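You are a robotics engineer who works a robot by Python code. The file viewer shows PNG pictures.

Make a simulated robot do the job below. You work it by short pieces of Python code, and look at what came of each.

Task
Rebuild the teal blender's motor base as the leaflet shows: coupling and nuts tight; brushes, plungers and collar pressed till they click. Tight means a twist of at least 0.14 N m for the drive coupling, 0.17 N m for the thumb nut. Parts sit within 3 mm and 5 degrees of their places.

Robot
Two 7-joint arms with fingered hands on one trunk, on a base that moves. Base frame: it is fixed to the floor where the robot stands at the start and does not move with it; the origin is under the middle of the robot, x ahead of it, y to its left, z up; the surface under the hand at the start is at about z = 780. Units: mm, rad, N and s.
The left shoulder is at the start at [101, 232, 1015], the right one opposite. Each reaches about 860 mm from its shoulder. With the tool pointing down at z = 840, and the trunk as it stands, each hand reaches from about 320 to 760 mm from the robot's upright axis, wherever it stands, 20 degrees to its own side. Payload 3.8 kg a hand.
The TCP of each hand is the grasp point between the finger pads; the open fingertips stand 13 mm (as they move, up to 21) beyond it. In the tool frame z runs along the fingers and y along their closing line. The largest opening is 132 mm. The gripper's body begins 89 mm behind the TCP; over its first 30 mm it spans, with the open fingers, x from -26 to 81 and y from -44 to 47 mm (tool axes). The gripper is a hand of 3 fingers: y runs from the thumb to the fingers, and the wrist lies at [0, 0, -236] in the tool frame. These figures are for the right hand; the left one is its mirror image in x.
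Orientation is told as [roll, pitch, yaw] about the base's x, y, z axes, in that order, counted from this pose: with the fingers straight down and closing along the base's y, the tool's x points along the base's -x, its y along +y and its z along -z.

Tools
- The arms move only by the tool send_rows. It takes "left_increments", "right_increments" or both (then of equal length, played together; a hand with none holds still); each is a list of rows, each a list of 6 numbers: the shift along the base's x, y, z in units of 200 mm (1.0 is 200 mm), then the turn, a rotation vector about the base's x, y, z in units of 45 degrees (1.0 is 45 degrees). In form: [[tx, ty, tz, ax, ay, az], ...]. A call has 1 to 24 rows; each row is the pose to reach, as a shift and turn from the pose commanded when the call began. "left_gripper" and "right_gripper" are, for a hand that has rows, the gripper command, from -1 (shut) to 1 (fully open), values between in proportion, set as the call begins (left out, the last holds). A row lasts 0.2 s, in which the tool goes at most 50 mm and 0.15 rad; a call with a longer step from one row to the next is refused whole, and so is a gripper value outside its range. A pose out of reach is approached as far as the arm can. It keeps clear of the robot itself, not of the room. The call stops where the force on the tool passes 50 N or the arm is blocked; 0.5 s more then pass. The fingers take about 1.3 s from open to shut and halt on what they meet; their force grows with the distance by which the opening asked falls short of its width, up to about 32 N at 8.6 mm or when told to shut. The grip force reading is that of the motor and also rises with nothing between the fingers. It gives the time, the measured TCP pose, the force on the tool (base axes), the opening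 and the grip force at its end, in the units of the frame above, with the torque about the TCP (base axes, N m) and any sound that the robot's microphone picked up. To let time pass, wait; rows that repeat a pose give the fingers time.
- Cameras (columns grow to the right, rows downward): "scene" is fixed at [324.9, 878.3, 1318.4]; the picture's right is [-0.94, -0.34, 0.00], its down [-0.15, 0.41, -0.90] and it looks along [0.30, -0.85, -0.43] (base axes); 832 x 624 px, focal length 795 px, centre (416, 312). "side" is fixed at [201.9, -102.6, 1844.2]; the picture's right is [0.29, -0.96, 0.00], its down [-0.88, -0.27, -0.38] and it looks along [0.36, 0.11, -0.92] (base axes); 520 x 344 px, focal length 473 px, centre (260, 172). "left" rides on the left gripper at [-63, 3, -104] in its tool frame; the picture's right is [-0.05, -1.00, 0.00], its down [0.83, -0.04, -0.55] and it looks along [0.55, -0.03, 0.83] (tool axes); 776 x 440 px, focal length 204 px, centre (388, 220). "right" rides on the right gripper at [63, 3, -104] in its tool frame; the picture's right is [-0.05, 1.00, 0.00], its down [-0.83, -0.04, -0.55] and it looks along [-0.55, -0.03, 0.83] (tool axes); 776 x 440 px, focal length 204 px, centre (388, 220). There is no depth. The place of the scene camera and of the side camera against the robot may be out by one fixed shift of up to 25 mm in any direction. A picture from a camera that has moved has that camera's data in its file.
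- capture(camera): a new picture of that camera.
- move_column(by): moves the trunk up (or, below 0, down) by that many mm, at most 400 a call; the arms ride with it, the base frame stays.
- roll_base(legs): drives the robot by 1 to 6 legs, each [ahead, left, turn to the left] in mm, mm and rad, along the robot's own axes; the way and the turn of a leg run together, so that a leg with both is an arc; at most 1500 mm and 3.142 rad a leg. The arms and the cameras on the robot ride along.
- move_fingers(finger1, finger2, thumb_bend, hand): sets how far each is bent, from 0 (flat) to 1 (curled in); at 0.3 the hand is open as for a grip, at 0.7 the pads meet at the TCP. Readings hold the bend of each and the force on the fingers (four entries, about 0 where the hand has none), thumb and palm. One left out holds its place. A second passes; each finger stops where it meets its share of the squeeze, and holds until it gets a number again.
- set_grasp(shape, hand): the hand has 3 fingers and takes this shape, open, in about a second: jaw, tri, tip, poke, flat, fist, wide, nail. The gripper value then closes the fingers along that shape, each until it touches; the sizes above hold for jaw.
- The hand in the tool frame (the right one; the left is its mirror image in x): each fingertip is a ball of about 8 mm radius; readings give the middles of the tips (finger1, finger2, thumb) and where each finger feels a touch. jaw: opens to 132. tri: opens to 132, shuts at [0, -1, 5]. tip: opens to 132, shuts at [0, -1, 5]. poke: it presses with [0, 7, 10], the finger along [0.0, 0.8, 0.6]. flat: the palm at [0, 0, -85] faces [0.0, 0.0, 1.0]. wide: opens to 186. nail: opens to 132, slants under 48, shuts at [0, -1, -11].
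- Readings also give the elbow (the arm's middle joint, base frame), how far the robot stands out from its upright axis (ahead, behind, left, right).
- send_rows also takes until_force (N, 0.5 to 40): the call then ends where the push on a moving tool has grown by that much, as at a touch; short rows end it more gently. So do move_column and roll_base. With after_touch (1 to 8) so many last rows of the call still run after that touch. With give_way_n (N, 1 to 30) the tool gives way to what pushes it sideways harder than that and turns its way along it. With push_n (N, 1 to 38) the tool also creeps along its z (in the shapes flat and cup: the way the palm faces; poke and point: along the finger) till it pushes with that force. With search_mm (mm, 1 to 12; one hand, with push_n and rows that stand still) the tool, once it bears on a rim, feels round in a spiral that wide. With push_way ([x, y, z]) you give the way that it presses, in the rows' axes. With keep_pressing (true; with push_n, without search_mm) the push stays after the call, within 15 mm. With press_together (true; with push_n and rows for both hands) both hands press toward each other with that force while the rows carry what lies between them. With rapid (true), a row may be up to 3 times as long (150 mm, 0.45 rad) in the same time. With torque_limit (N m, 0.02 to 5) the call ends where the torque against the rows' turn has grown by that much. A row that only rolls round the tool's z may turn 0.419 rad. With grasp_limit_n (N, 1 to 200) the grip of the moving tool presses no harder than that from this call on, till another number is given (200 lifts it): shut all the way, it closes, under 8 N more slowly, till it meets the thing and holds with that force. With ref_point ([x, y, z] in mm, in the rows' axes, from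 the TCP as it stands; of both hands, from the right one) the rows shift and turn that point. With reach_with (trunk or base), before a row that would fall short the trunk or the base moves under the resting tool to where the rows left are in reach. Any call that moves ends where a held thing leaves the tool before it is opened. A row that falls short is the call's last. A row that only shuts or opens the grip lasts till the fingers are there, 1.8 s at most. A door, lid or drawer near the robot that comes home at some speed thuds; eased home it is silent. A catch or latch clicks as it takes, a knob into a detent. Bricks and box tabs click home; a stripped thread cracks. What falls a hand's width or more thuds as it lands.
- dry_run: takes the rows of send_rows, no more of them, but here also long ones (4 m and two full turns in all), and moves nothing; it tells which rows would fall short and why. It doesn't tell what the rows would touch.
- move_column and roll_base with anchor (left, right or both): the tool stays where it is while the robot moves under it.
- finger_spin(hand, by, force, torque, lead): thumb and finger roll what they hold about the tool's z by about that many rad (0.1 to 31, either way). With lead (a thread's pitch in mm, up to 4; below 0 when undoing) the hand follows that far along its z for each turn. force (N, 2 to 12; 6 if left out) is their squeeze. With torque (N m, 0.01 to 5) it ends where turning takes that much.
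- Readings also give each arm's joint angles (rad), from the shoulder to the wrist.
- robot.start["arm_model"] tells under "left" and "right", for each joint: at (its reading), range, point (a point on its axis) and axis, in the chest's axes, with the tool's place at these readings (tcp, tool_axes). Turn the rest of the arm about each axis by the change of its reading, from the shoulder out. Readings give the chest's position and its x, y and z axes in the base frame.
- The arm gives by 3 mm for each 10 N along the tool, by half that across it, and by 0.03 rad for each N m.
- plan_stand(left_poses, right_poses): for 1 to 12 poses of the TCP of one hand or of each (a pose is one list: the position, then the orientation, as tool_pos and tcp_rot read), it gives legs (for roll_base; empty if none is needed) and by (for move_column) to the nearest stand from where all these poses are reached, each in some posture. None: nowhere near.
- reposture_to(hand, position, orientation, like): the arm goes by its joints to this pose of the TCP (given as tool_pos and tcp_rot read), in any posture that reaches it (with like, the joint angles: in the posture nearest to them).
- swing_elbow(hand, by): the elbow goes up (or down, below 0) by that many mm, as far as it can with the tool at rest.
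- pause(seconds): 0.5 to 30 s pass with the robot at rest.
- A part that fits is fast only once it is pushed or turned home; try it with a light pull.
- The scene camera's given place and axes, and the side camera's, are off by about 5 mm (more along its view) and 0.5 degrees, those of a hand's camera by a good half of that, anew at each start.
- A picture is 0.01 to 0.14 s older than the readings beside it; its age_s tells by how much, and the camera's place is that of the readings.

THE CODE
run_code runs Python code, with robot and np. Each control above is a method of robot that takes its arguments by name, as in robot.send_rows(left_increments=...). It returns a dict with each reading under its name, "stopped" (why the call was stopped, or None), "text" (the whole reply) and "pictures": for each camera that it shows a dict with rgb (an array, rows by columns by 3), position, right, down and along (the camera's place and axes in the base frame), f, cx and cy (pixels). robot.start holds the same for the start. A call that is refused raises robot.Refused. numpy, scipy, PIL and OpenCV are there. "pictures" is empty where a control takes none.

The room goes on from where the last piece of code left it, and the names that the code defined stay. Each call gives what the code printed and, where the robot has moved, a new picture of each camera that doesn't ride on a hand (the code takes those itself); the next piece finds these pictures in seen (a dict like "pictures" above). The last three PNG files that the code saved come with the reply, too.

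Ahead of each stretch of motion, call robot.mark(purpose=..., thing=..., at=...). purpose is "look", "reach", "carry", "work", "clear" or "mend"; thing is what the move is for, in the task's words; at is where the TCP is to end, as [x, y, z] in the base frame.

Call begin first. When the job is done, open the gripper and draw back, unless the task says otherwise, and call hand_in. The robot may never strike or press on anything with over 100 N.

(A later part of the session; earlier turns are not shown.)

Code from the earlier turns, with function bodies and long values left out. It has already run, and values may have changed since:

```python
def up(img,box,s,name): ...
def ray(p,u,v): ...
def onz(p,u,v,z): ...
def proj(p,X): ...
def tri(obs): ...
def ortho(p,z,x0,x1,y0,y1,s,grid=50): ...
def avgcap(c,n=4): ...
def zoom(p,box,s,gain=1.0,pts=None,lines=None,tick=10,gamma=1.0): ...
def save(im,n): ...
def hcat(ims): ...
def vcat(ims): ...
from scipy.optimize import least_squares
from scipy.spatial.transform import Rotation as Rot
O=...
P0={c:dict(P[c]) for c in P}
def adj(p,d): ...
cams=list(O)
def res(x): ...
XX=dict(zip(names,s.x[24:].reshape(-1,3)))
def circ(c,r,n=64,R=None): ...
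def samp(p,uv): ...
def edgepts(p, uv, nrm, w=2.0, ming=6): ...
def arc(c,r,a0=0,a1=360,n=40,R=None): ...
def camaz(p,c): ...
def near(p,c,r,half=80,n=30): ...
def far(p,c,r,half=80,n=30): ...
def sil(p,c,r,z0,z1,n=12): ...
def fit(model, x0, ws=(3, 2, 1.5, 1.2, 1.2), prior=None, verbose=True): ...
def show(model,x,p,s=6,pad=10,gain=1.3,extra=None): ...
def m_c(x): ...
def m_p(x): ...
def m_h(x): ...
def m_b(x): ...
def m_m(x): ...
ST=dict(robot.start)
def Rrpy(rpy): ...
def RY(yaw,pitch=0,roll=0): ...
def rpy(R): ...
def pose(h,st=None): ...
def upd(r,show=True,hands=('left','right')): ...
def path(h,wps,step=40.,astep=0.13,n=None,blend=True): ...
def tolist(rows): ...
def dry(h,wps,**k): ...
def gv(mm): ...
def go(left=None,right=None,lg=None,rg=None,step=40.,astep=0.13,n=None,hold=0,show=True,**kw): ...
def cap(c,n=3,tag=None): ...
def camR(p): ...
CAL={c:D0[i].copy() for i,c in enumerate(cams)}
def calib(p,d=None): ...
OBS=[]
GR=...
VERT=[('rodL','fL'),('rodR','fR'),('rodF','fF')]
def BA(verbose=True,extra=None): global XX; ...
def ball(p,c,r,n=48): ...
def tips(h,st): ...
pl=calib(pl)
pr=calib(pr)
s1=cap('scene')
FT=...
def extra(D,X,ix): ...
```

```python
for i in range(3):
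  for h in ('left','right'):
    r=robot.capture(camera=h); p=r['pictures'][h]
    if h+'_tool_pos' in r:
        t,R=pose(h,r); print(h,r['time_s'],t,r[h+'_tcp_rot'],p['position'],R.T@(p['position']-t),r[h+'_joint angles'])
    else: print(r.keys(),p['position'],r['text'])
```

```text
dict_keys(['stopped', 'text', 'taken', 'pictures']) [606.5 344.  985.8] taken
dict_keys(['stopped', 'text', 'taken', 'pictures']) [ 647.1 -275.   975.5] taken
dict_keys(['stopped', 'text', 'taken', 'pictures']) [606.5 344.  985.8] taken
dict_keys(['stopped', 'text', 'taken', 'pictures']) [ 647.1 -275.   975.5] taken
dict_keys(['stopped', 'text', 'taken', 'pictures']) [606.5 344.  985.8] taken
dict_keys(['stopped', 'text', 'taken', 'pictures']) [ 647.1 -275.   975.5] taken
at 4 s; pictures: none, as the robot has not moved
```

```python
AM=robot.start['arm_model']
def fk(h,q,st=None,full=False):
    st=st or ST; m=AM[h]; R=np.eye(3); t=np.zeros(3); pts=[]
    for i in range(7):
        pt=np.array(m['point'][i]); ax=np.array(m['axis'][i]); ax=ax/np.linalg.norm(ax)
        pts.append(R@pt+t)
        Ri=Rot.from_rotvec(ax*(q[i]-m['at'][i])).as_matrix()
        t=t+R@(pt-Ri@pt); R=R@Ri
    C=np.array(st['chest axes']).T; c=np.array(st['chest position'])
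    p=C@(R@np.array(m['tcp'])+t)+c; Rt=C@R@np.array(m['tool_axes']).T
    return (p,Rt,np.array(pts)@C.T+c) if full else (p,Rt)
np.set_printoptions(precision=4)
for q,o in OBS[2:]:
    h=q['cam']; t,R=pose(h,q['st']); f,Rf=fk(h,q['st'][h+'_joint angles'],q['st'])
    Rc=np.stack([q['raw'][k] for k in('right','down','along')],1)
    print(h,'cam in tcp',R.T@(q['raw']['position']-t),np.degrees(Rot.from_matrix(R.T@Rc).as_euler('xyz')),'\n    in fk',Rf.T@(q['raw']['position']-f),np.degrees(Rot.from_matrix(Rf.T@Rc).as_euler('xyz')),'fk-tcp',f-t)
np.set_printoptions(precision=2)
r=robot.dry_run(left_increments=[[0,0,0,0,0,0]]); print(r)
```

```text
left cam in tcp [ -60.9081    3.5578 -105.1151] [-33.7199  -0.2134 -92.9626] 
    in fk [ -61.4719    4.7943 -104.4965] [-33.6669  -0.0142 -93.0646] fk-tcp [-0.686  -0.7683  0.6743]
right cam in tcp [  62.7901    3.105  -105.0227] [-33.7139  -0.0748  92.8246] 
    in fk [  63.5673    4.7255 -104.906 ] [-33.8275   0.1235  92.8112] fk-tcp [ 0.5465 -1.9855  0.0026]
left cam in tcp [ -61.1039    1.6654 -106.2035] [-33.7271   0.0345 -92.9567] 
    in fk [ -61.5875    3.483  -106.3592] [-33.7055   0.169  -93.1095] fk-tcp [-0.5438 -1.4075 -0.131 ]
right cam in tcp [  63.1327    2.4204 -104.7226] [-33.9059  -0.0539  93.0118] 
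    in fk [  62.6937    3.1661 -104.187 ] [-33.7834  -0.0653  92.998 ] fk-tcp [-0.6285 -0.7505  0.3278]
{'stopped': None, 'text': 'every row is in reach\nleft fingertips at the last pose, as now bent (base frame): [[555.0, 363.0, 876.0], [531.0, 363.0, 876.0], [543.0, 320.0, 876.0]]', 'every row is in reach': '', 'left fingertips at the last pose, as now bent (base frame)': [[555.0, 363.0, 876.0], [531.0, 363.0, 876.0], [543.0, 320.0, 876.0]], 'pictures': {}}
at 4 s; pictures: scene, side
```

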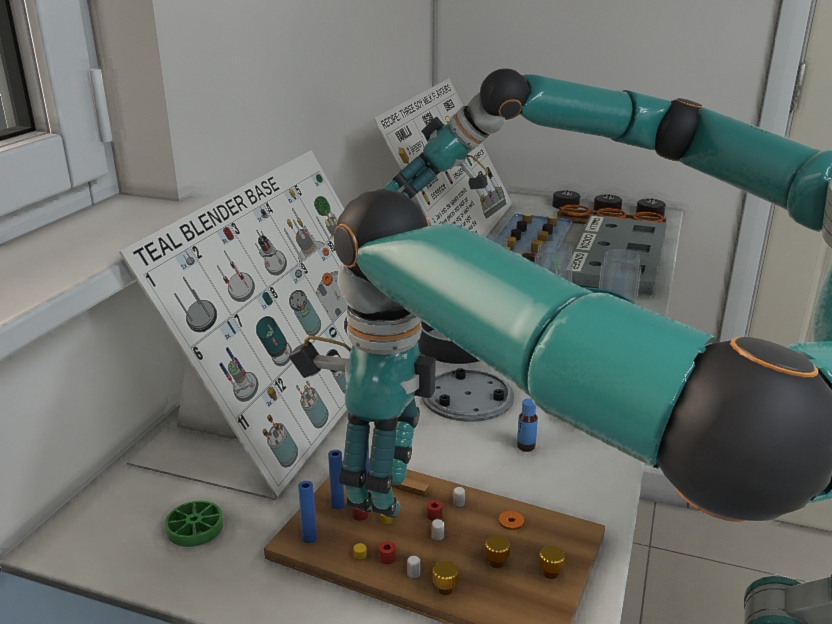

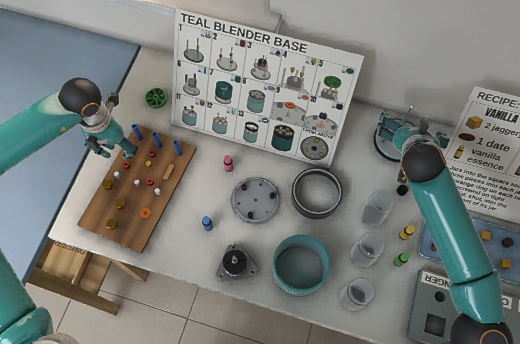

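```python
r=go(right=[([795,-278.8,915],RY(0,-50)),([799.5,-278.8,865],RY(0,-52))],step=25)
pr=cap('right'); s1=cap('scene')
save(zoom(pr,(150,0,620,330),3.5,1.2,tick=20,pts=[proj(pr,XX[k]) for k in('rodL','rodR','rodF','fL','fR','fF')]),'a.png')
print(tips('right',ST))
```

```text
t 5.7 stopped: None
   right joints allow a turn about the tool's z of [5.934, -2.967]
   right [799.7, -281.7, 863.1] [  0.74 -52.02  -0.86] F [0.8, 0.2, -0.7] M [0.02, -0.03, 0.0] gap 102.0 gf 0.0 ff [0.0, 0.0, 0.0, 0.0, 0.0, 0.1]
[[ 796.42 -221.08  850.89]
 [ 811.67 -222.01  869.93]
 [ 802.06 -342.49  860.16]]
at 6 s; pictures: scene, side, a.png
```

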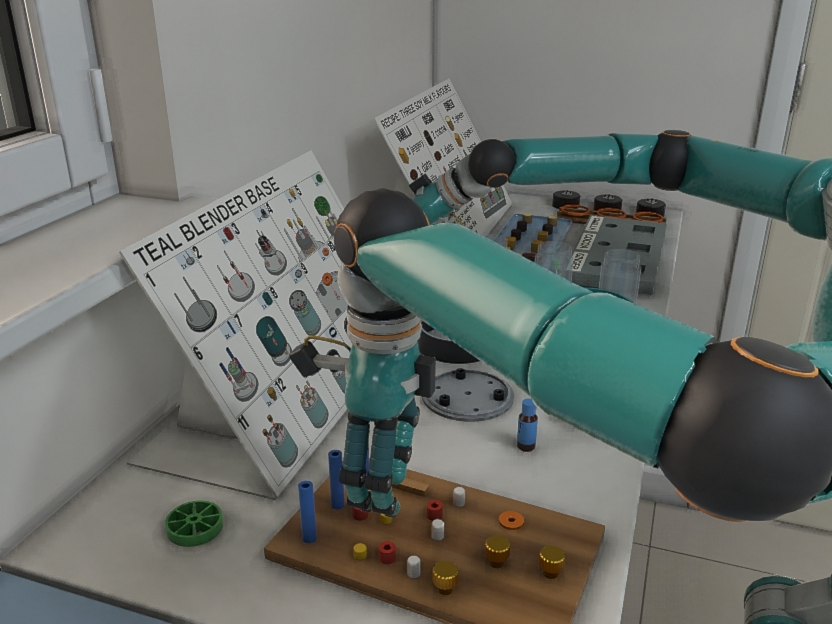

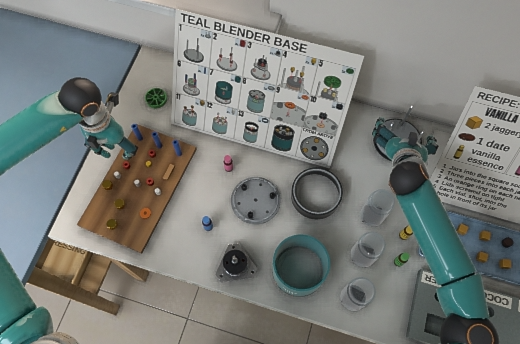

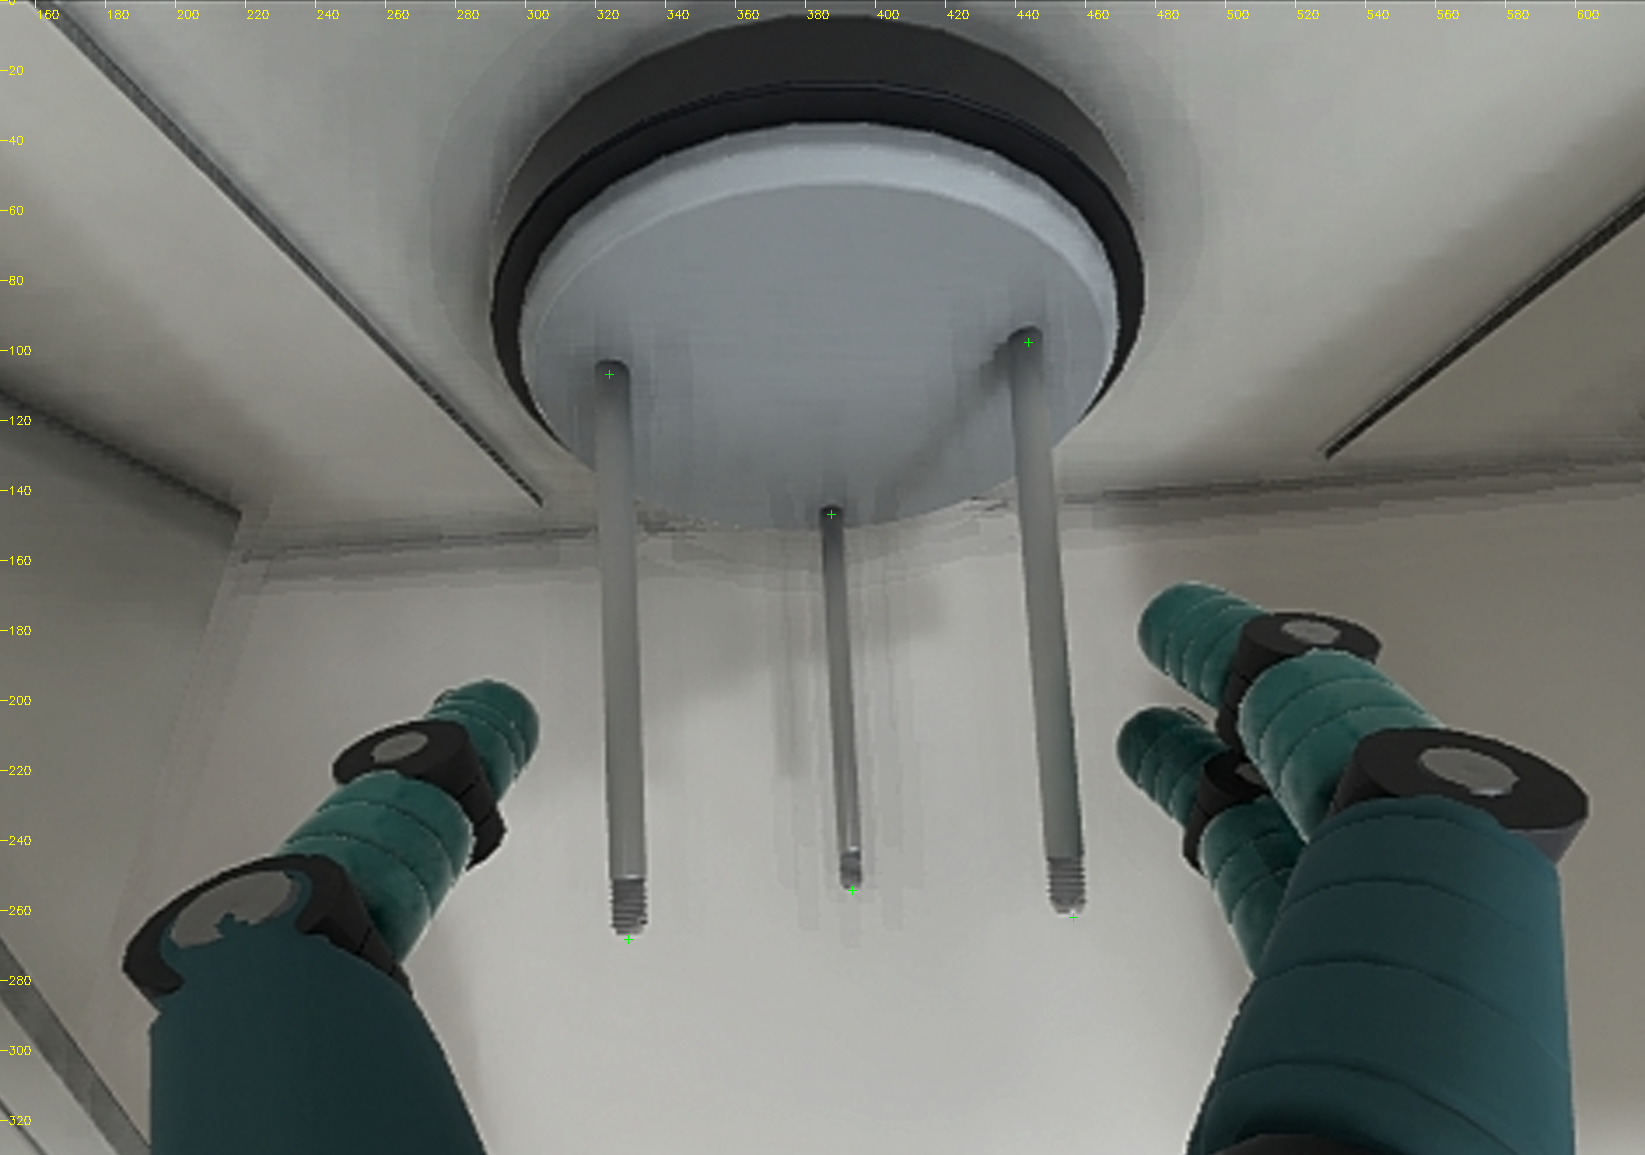

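```python
pr_foot=pr
def grip(h,mm,lim=None,n=1,**kw):
    a={h+'_increments':[[0]*6]*n,h+'_gripper':gv(mm)}
    if lim is not None: a['grasp_limit_n']=lim
    r=robot.send_rows(**a,**kw); upd(r,True,[h]); print('   tips',r[h+'_fingertips'],r[h+'_bend']); return r
r=grip('right',0)
pr=cap('right')
save(zoom(pr,(150,0,620,330),3.5,1.2,tick=20,pts=[proj(pr,XX[k]) for k in('rodL','rodR','rodF','fL','fR','fF')]),'a.png')
```

```text
t 7.8 stopped: None
   left_mean force [-0.01, -0.04, -0.16]
   right_mean force [0.3, 0.33, -0.1]
   right_touch [[11.9, 39.9, 3.8], [-8.3, 39.4, -10.9], [0.4, -36.9, -5.0]]
   right joints allow a turn about the tool's z of [5.934, -2.967]
   right [800.2, -282.0, 863.5] [  0.69 -51.91  -1.03] F [2.6, 0.7, 0.5] M [0.01, 0.04, -0.03] gap 61.7 gf 32.2 ff [11.0, 9.4, 0.1, 0.0, 20.5, 0.1]
   tips [[12.8, 44.4, 5.0], [-12.2, 31.4, 3.6], [0.1, -39.9, 3.7]] [0.48, 0.56, 0.5]
at 8 s; pictures: scene, side, a.png
```

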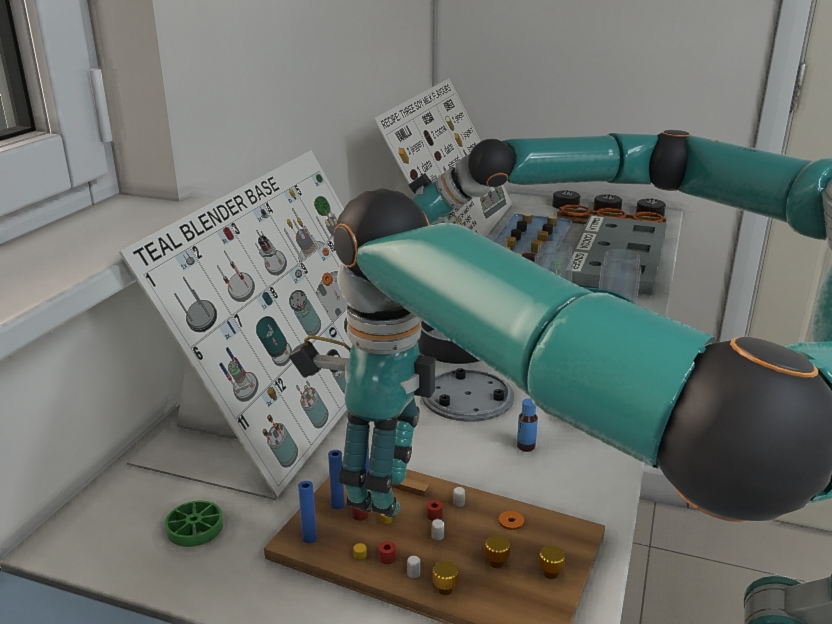

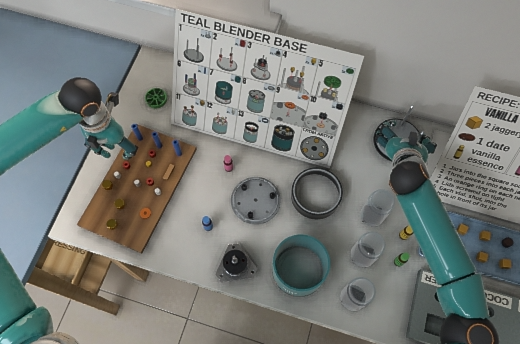

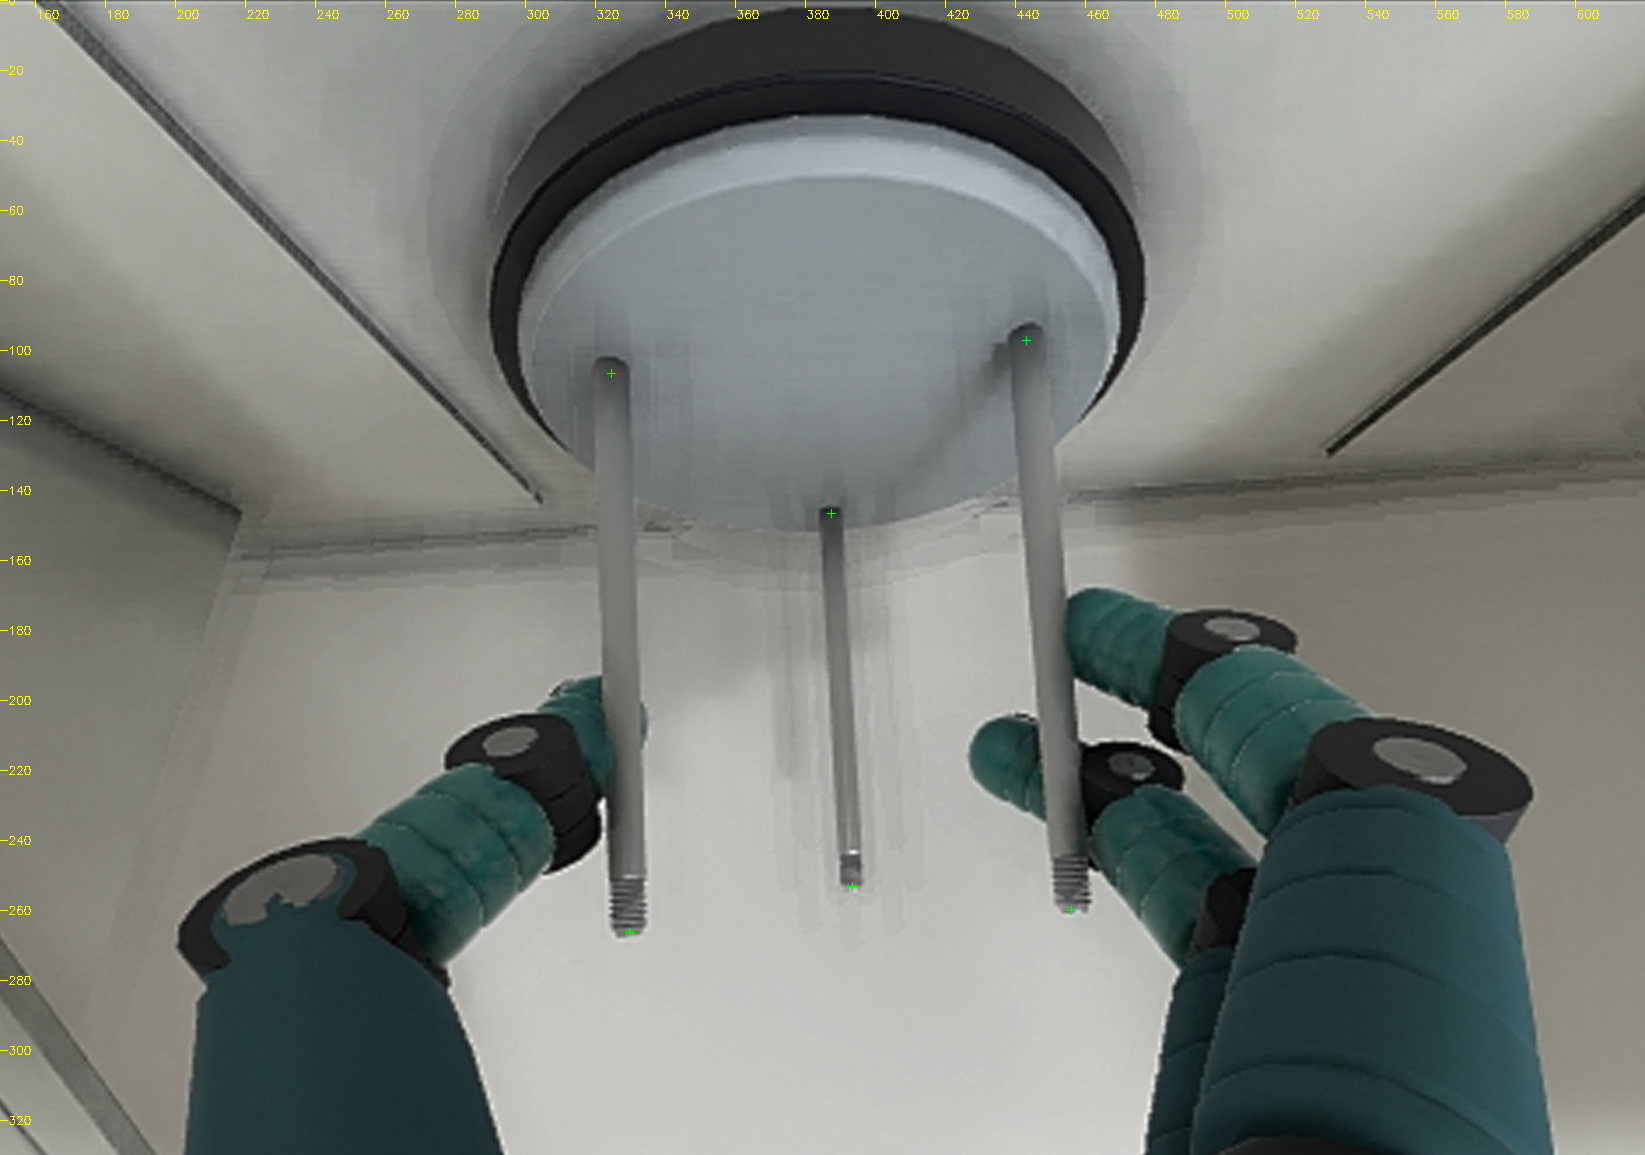

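```python
def rel(h,d,rv=(0,0,0),n=None,step=10,hold=0,show=True,**kw):
    d=np.array(d,float); rv=np.radians(np.array(rv,float))
    if n is None: n=max(1,int(np.ceil(max(np.linalg.norm(d)/step,np.linalg.norm(rv)/0.1))))
    rows=[list(d*(i+1)/n/200)+list(rv*(i+1)/n/(np.pi/4)) for i in range(n)]
    r=robot.send_rows(**{h+'_increments':tolist(rows+[rows[-1]]*hold)},**kw); upd(r,show,[h]); return r
robot.mark(purpose='carry',thing='foot plate with the tie rods',at=[517,133,866])
r=rel('right',[0,0,25],step=6,hold=2)
pr=cap('right')
save(zoom(pr,(150,0,620,330),3.5,1.2,tick=20),'a.png')
```

```text
t 9.4 stopped: None
   left_mean force [0.52, -0.11, 0.08]
   right_mean force [-0.28, -0.22, -3.28]
   right_touch [[12.4, 42.2, -16.2], [-9.5, 42.2, -28.0], [0.0, -34.9, -17.8]]
   right joints allow a turn about the tool's z of [5.934, -2.443]
   right [799.1, -280.2, 889.1] [  0.69 -51.97  -0.92] F [-0.8, 0.6, -3.4] M [0.0, -0.03, -0.03] gap 51.0 gf 31.5 ff [13.4, 20.0, 0.0, 0.1, 34.9, 0.0]
at 9 s; pictures: scene, side, a.png
```

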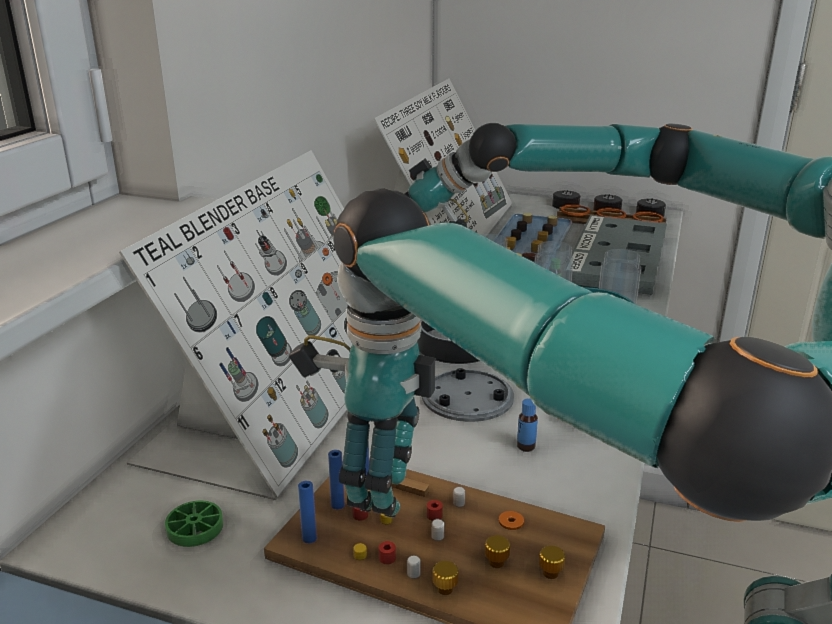

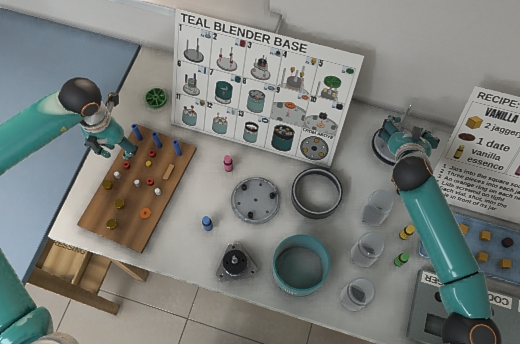

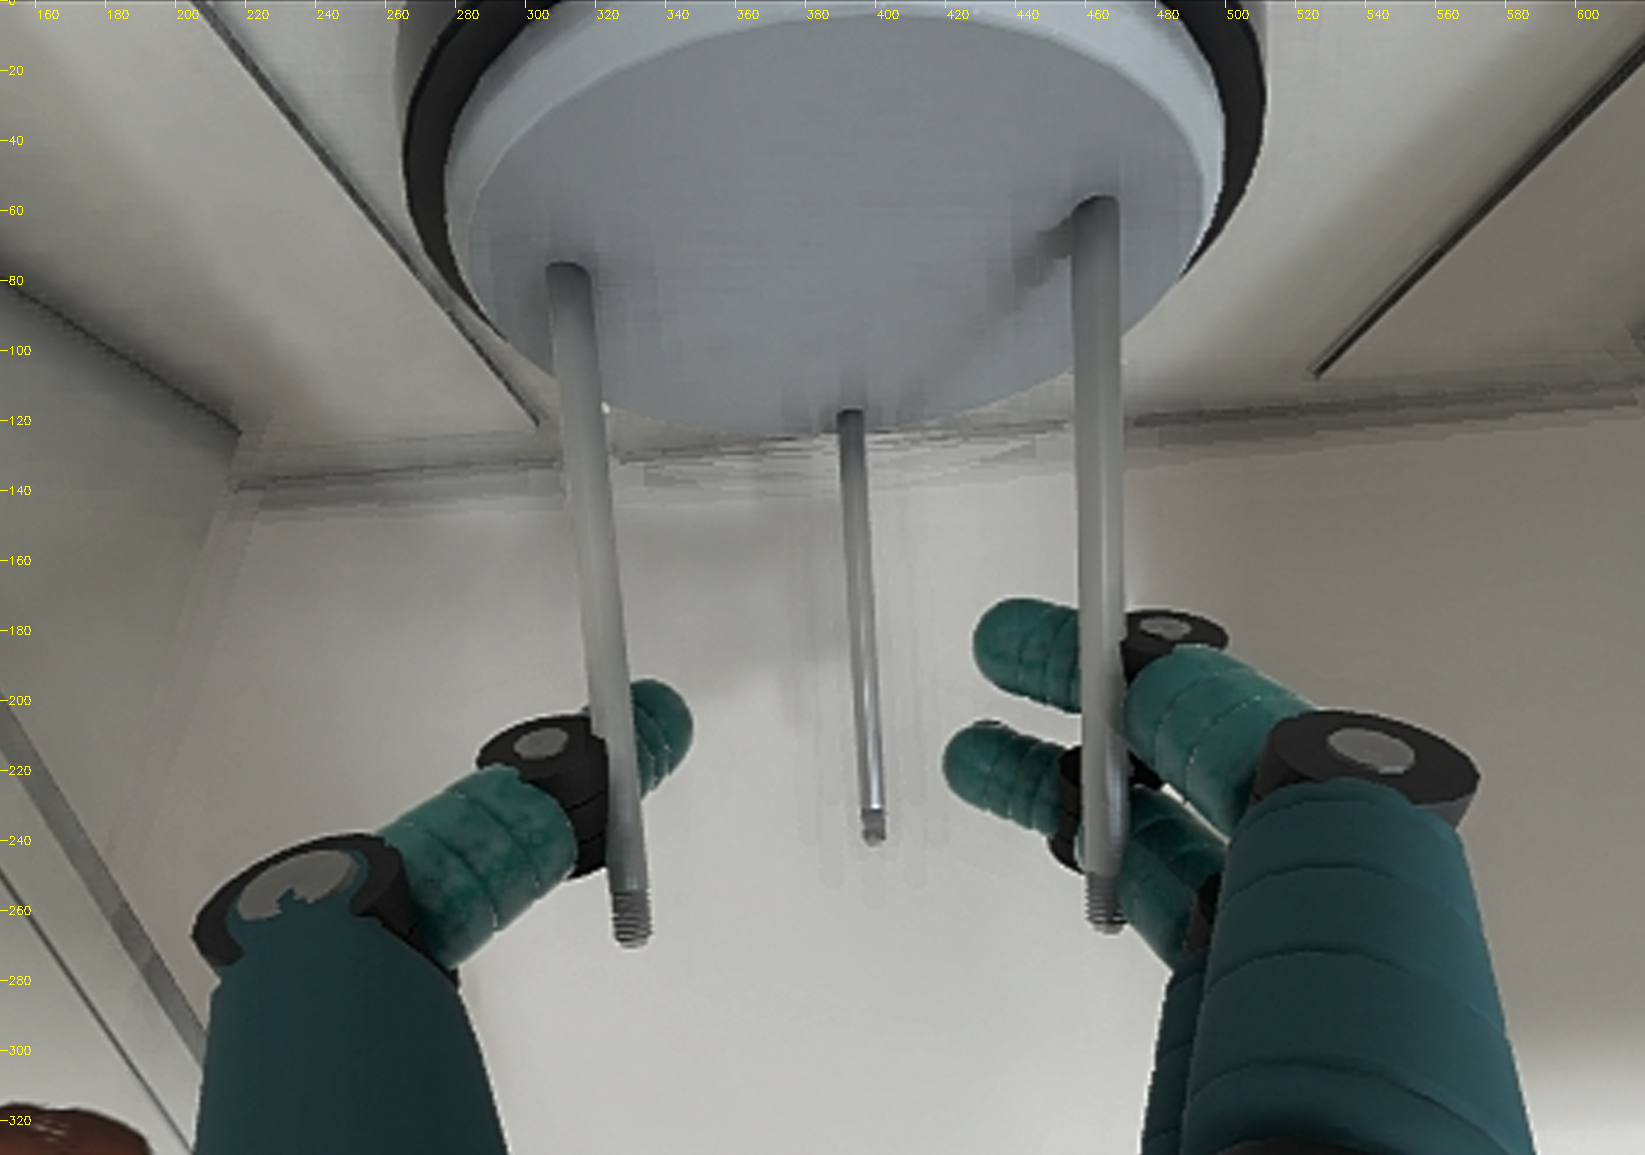

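```python
def rodsil(p,a,b,r,n=10):
    a=np.asarray(a,float);b=np.asarray(b,float); ax=(b-a)/np.linalg.norm(b-a); v=p['position']-a; v=v-ax*(v@ax); d=np.linalg.norm(v); v/=d; w=np.cross(ax,v)
    c=r/d; s=np.sqrt(max(1-c*c,0)); t=np.linspace(0,1,n)[:,None]
    return [a+t*(b-a)+r*(c*v+sg*s*w) for sg in (1,-1)]
RR=40.9
def rodxy(yaw): a=np.radians(yaw+np.array([0,120,240])); return np.stack([RR*np.cos(a),RR*np.sin(a)],-1)
def m_f0(x,p=pr_foot):
    c=x[:2]; o=[]
    o+=[(p,near(p,[*c,x[3]],x[4],70))]       # bottom edge
    o+=[(p,near(p,[*c,x[5]],x[4],70))]       # top of black rim
    o+=[(p,near(p,[*c,x[5]],x[6],85))]       # grey disc foot
    o+=[(p,near(p,[*c,x[7]],x[8],60)),(p,far(p,[*c,x[7]],x[8],30))]
    for q in rodxy(x[2])+c:
        o+=[(p,C) for C in rodsil(p,[*q,808],[*q,880],x[9])]
        o+=[(p,near(p,[*q,x[7]],x[9],50,6))]
    return o
xf=fit(m_f0,[815.5,-279,0,781,59.5,793,55,801,52,3],prior=[5,5,5,1,2,3,3,3,3,1])
save(show(m_f0,xf,pr_foot,4),'a.png')
```

```text
fit [ 817.09 -279.04   -0.31  780.19   59.77  793.66   55.27  799.52   53.05    2.91] medres 0.12
at 9 s; pictures: a.png
```

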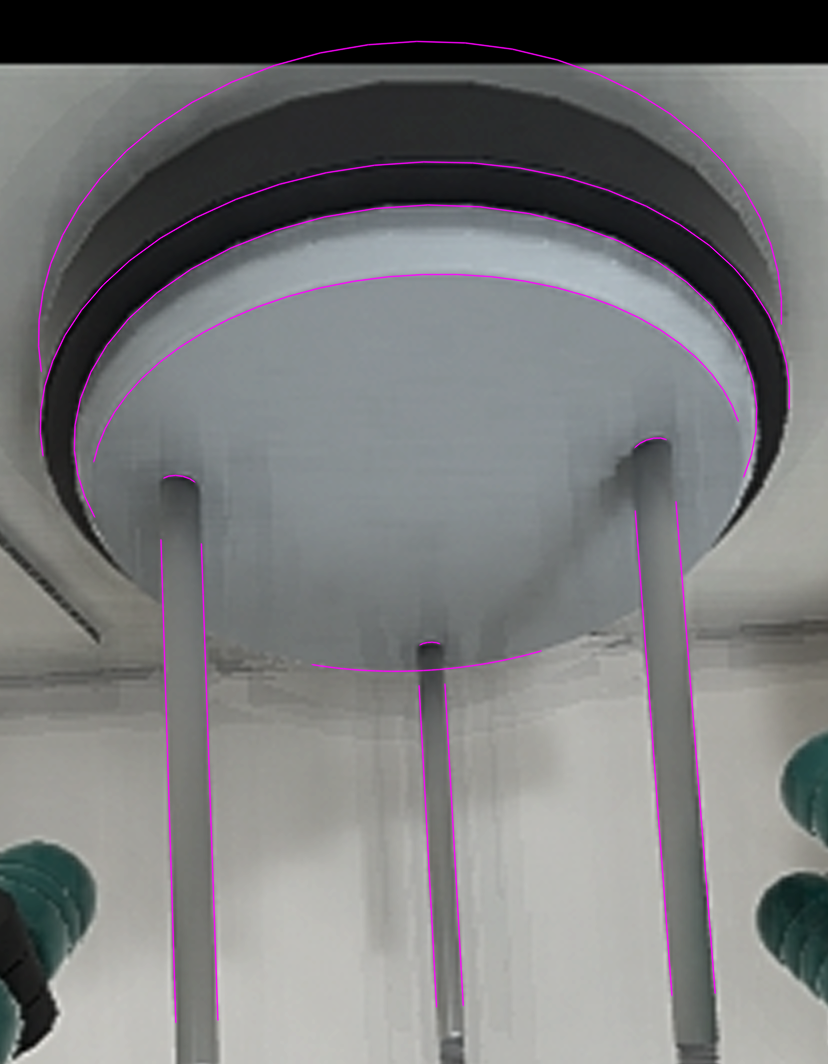

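```python
xf=fit(m_f0,[817,-279,0,785,59.8,793.6,55.3,799.5,53,3],prior=[5,5,5,3,2,3,3,3,3,1])
# foot frame: origin on top of the grey disc
FP=np.array([[*q,z] for z in (0,96.5) for q in rodxy(0)])  # F, L, R feet then tips
def pnp(p,Xo,uv,t0,Rg=np.eye(3)):
    f=lambda x:(proj(p,Xo@(Rot.from_rotvec(x[3:]).as_matrix()@Rg).T+x[:3])-uv).ravel()
    s=least_squares(f,np.r_[t0,0,0,0]); return s.x[:3],Rot.from_rotvec(s.x[3:]).as_matrix()@Rg,s.fun
uv=np.array([(851,416),(1096,211),(568,276),(874,843),(1106,930),(632,944)])/3.5+[150,0]
t,R,e=pnp(pr,FP,uv,[810,-279,820]); print(t,np.degrees(Rot.from_matrix(R).as_euler('xyz')),e)
def m_foot(t,R,p,rim=True):
    o=[]; loc=dict(position=R.T@(p['position']-t)); T=lambda C:C@R.T+t
    if rim:
        o+=[(p,T(near(loc,[0,0,-5.9],55.3,85))),(p,T(near(loc,[0,0,0],53,60))),(p,T(far(loc,[0,0,0],53,30)))]
    for q in rodxy(0):
        o+=[(p,T(C)) for C in rodsil(loc,[*q,8],[*q,84],2.95)]+[(p,T(near(loc,[*q,0],2.95,50,6)))]
    return o
mf=lambda x:m_foot(x[:3],Rot.from_rotvec(x[3:]).as_matrix(),pr)
x=fit(mf,np.r_[t,Rot.from_matrix(R).as_rotvec()]); tf,Rf=x[:3],Rot.from_rotvec(x[3:]).as_matrix()
print(np.degrees(Rot.from_matrix(Rf).as_euler('xyz')))
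save(show(mf,x,pr,4,20),'a.png')
tt,Rt=pose('right'); print('rod tips in tool',(FP[3:]@Rf.T+tf-tt)@Rt)
```

```text
fit [ 817.1  -279.03   -0.31  784.85   59.67  793.63   55.27  799.51   53.06    2.9 ] medres 0.12
[ 790.64 -275.47  824.4 ] [ 0.63 10.89  3.39] [ 0.   -0.53 -0.56  0.15  0.24 -0.45  0.15  0.61 -0.11  0.31  0.43 -0.04]
fit [ 790.3  -275.52  824.64    0.      0.19    0.06] medres 0.18
[ 0.48 11.01  3.24]
rod tips in tool [[-48.24   7.67  25.33]
 [-19.15  39.32 -30.97]
 [-21.78 -31.39 -27.51]]
at 9 s; pictures: a.png
```

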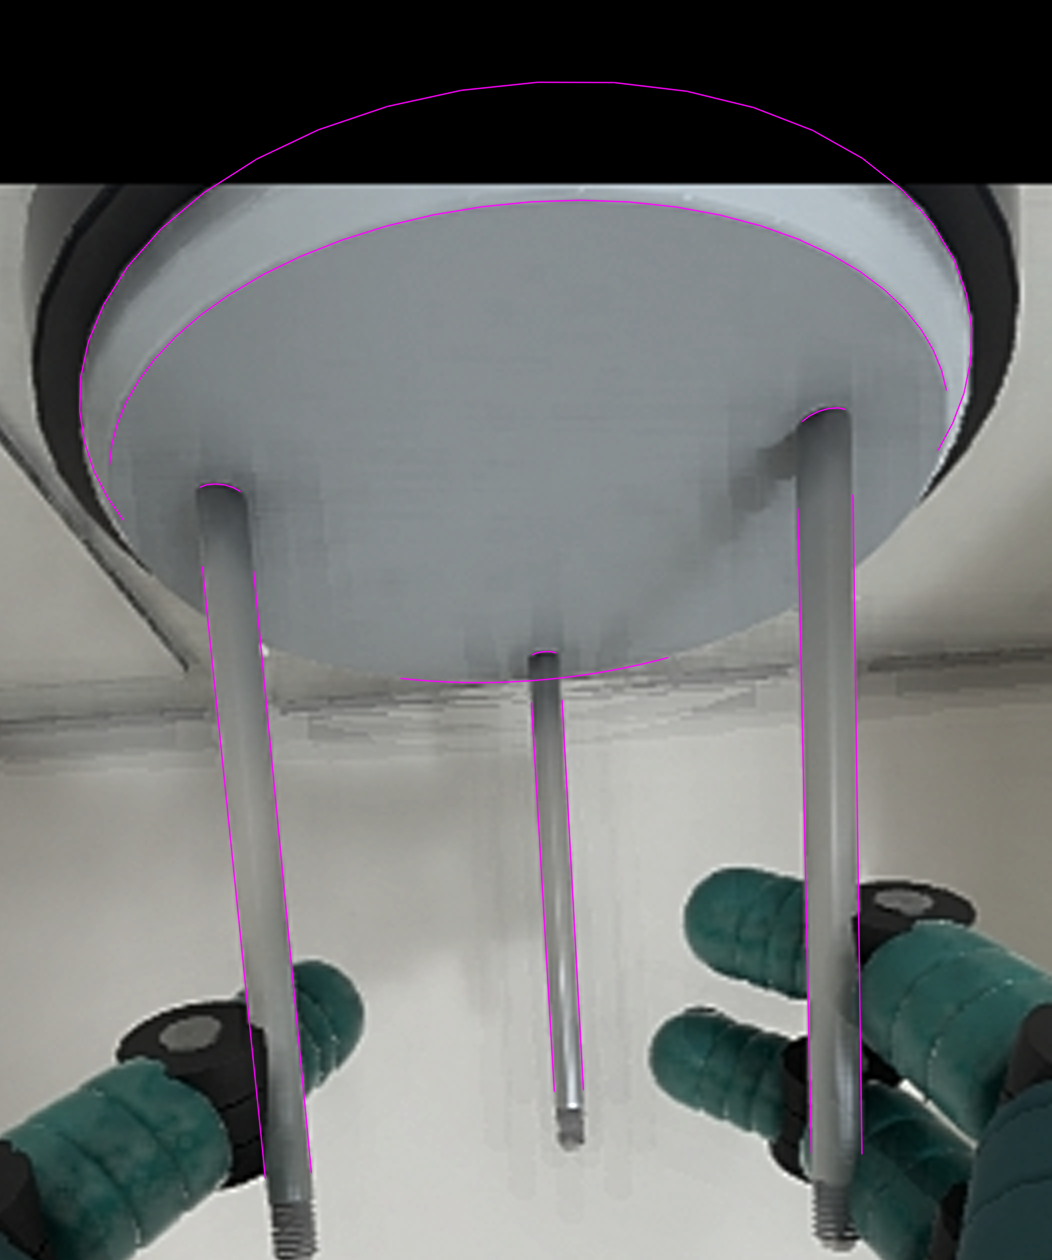

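```python
sc=calib(OBS[0][0]); si=calib(OBS[1][0])
XX['pb']=tri([(sc,400,381),(si,227.7,158.5)])[0]; print(XX['pb'])
def clr(c):
    a,b=XX['tnr'][:2],XX['tfr'][:2]; n=np.array([-(b-a)[1],(b-a)[0]]); n/=np.linalg.norm(n)
    return np.array([(a-c)@n-60,np.linalg.norm(c-XX['pc'][:2])-120,np.linalg.norm(c-XX['bb'][:2])-71,np.linalg.norm(c-XX['pb'][:2])-71])
best=max(((x,y) for x in range(500,580) for y in range(120,170)),key=lambda c:clr(np.array(c)).min()); print(best,clr(np.array(best)))
# foot pose in tool
tt,Rt=pose('right'); f_t=Rt.T@(tf-tt); f_R=Rt.T@Rf
Rd=Rot.from_euler('z',25,degrees=True).as_matrix()@f_R.T
print(np.degrees(rpy(Rd)), np.array([*best,799.5])-Rd@f_t)
Rd=RY(22,-60); td=np.array([*best,799.5])-Rd@f_t; print(td)
W=[([795,-280,1010],RY(0,-54)),([660,-170,1020],RY(10,-58)),([td[0],td[1],1000],Rd),([td[0],td[1],td[2]+85],Rd)]
dry('right',W,step=28)
```

```text
[621.55 104.04 839.94]
(534, 141) [ 8.26  7.47  7.62 24.04]
[  1.37 -62.98  20.31] [532.38 135.14 864.45]
[535.31 137.05 864.6 ]
24 every row is in reach
right fingertips at the last pose, as now bent (base frame): [[520.0, 165.0, 938.0], [533.0, 166.0, 959.0], [550.0, 107.0, 949.0]]
at 9 s; pictures: scene, side
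```

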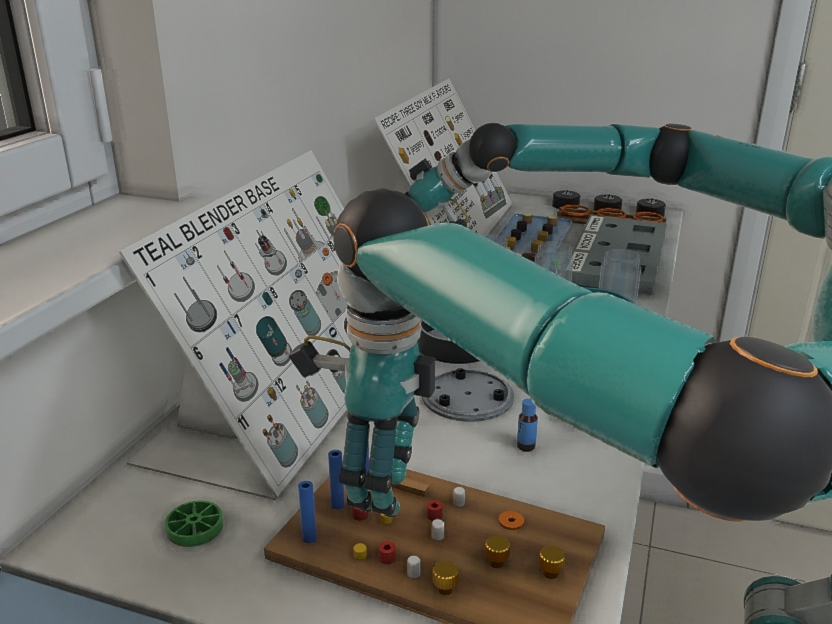

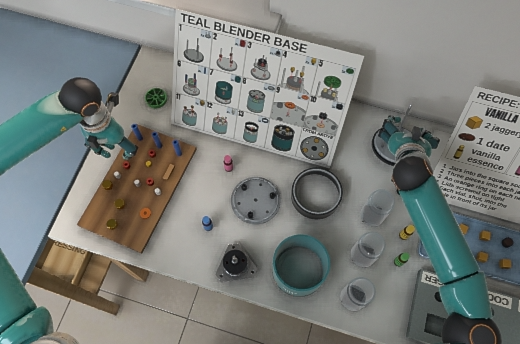

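```python
FC=np.array([539,142.])
Rd=RY(22,-61); td=np.array([*FC,799.5])-Rd@f_t
W=[([795,-280,1005],RY(0,-54)),([660,-170,1015],RY(10,-58)),([td[0],td[1],990],Rd),([td[0],td[1],td[2]+80],Rd)]
r=go(right=W,step=33)
pr=cap('right')
tt,Rt=pose('right')
mf=lambda x:m_foot(x[:3],Rot.from_rotvec(x[3:]).as_matrix(),pr)
x=fit(mf,np.r_[tt+Rt@f_t,Rot.from_matrix(Rt@f_R).as_rotvec()],ws=(6,4,3,2,1.5,1.2)); tf,Rf=x[:3],Rot.from_rotvec(x[3:]).as_matrix()
print(np.degrees(Rot.from_matrix(Rf).as_euler('xyz')),ST['right_elbow'])
save(zoom(pr,(0,0,776,440),2.2,1.2,tick=50,lines=[proj(pr,C) for p,C in mf(x)]),'a.png')
```

```text
t 14.2 stopped: None
   right_touch [[11.8, 41.7, -17.2], [-10.8, 42.1, -26.8], [-0.2, -33.7, -17.6]]
   right joints allow a turn about the tool's z of [4.363, -3.491]
   right [540.3, 137.5, 943.1] [ -0.69 -60.91  22.69] F [0.9, 1.1, -3.8] M [0.0, 0.0, 0.0] gap 50.9 gf 32.4 ff [12.0, 20.3, 0.1, 0.0, 34.2, 0.0]
fit [536.29 140.59 877.59  -0.03   0.07   0.45] medres 0.19
[-0.66  4.02 25.83] [426.5, -226.6, 1042.0]
at 14 s; pictures: scene, side, a.png
```

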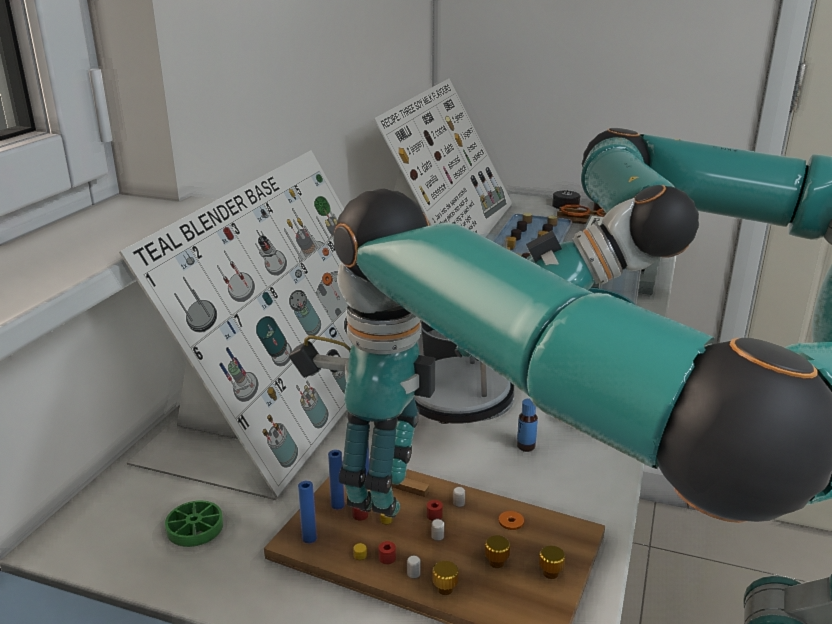

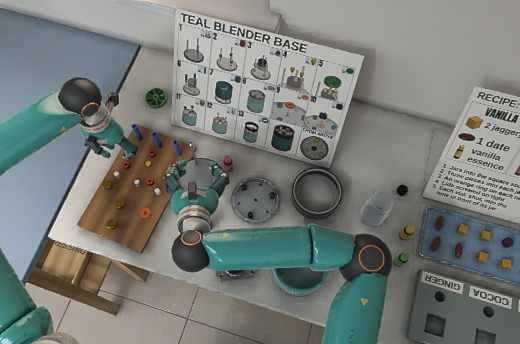

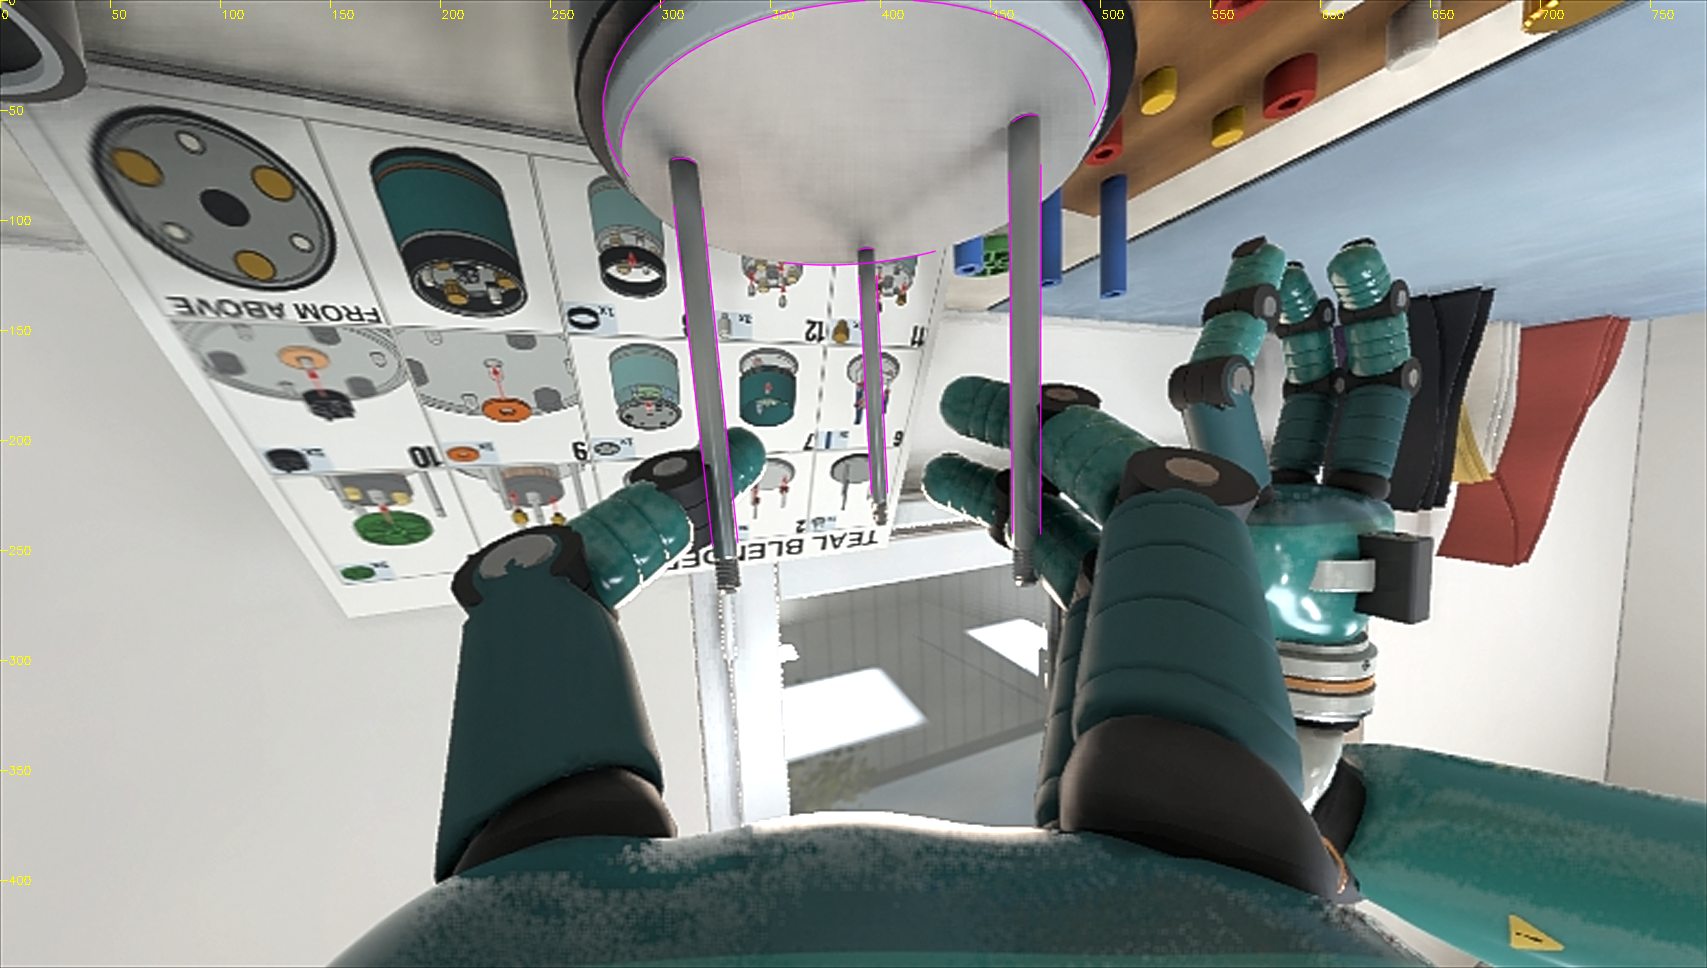

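```python
pl=cap('left'); s1=cap('scene'); s2=cap('side')
def footlines(p,t,R):
    L=[proj(p,circ([0,0,z],r)@R.T+t) for z,r in((-14.6,59.8),(-5.9,59.8),(0,53))]
    for q in rodxy(0): L.append(proj(p,np.array([[*q,0],[*q,96.5]])@R.T+t))
    return L
save(hcat([zoom(pl,(560,40,776,330),4,1.3,lines=footlines(pl,tf,Rf),tick=20),zoom(s1,(400,330,540,450),7,1.4,lines=footlines(s1,tf,Rf))]),'a.png')
```

```text
at 14 s; pictures: a.png
```

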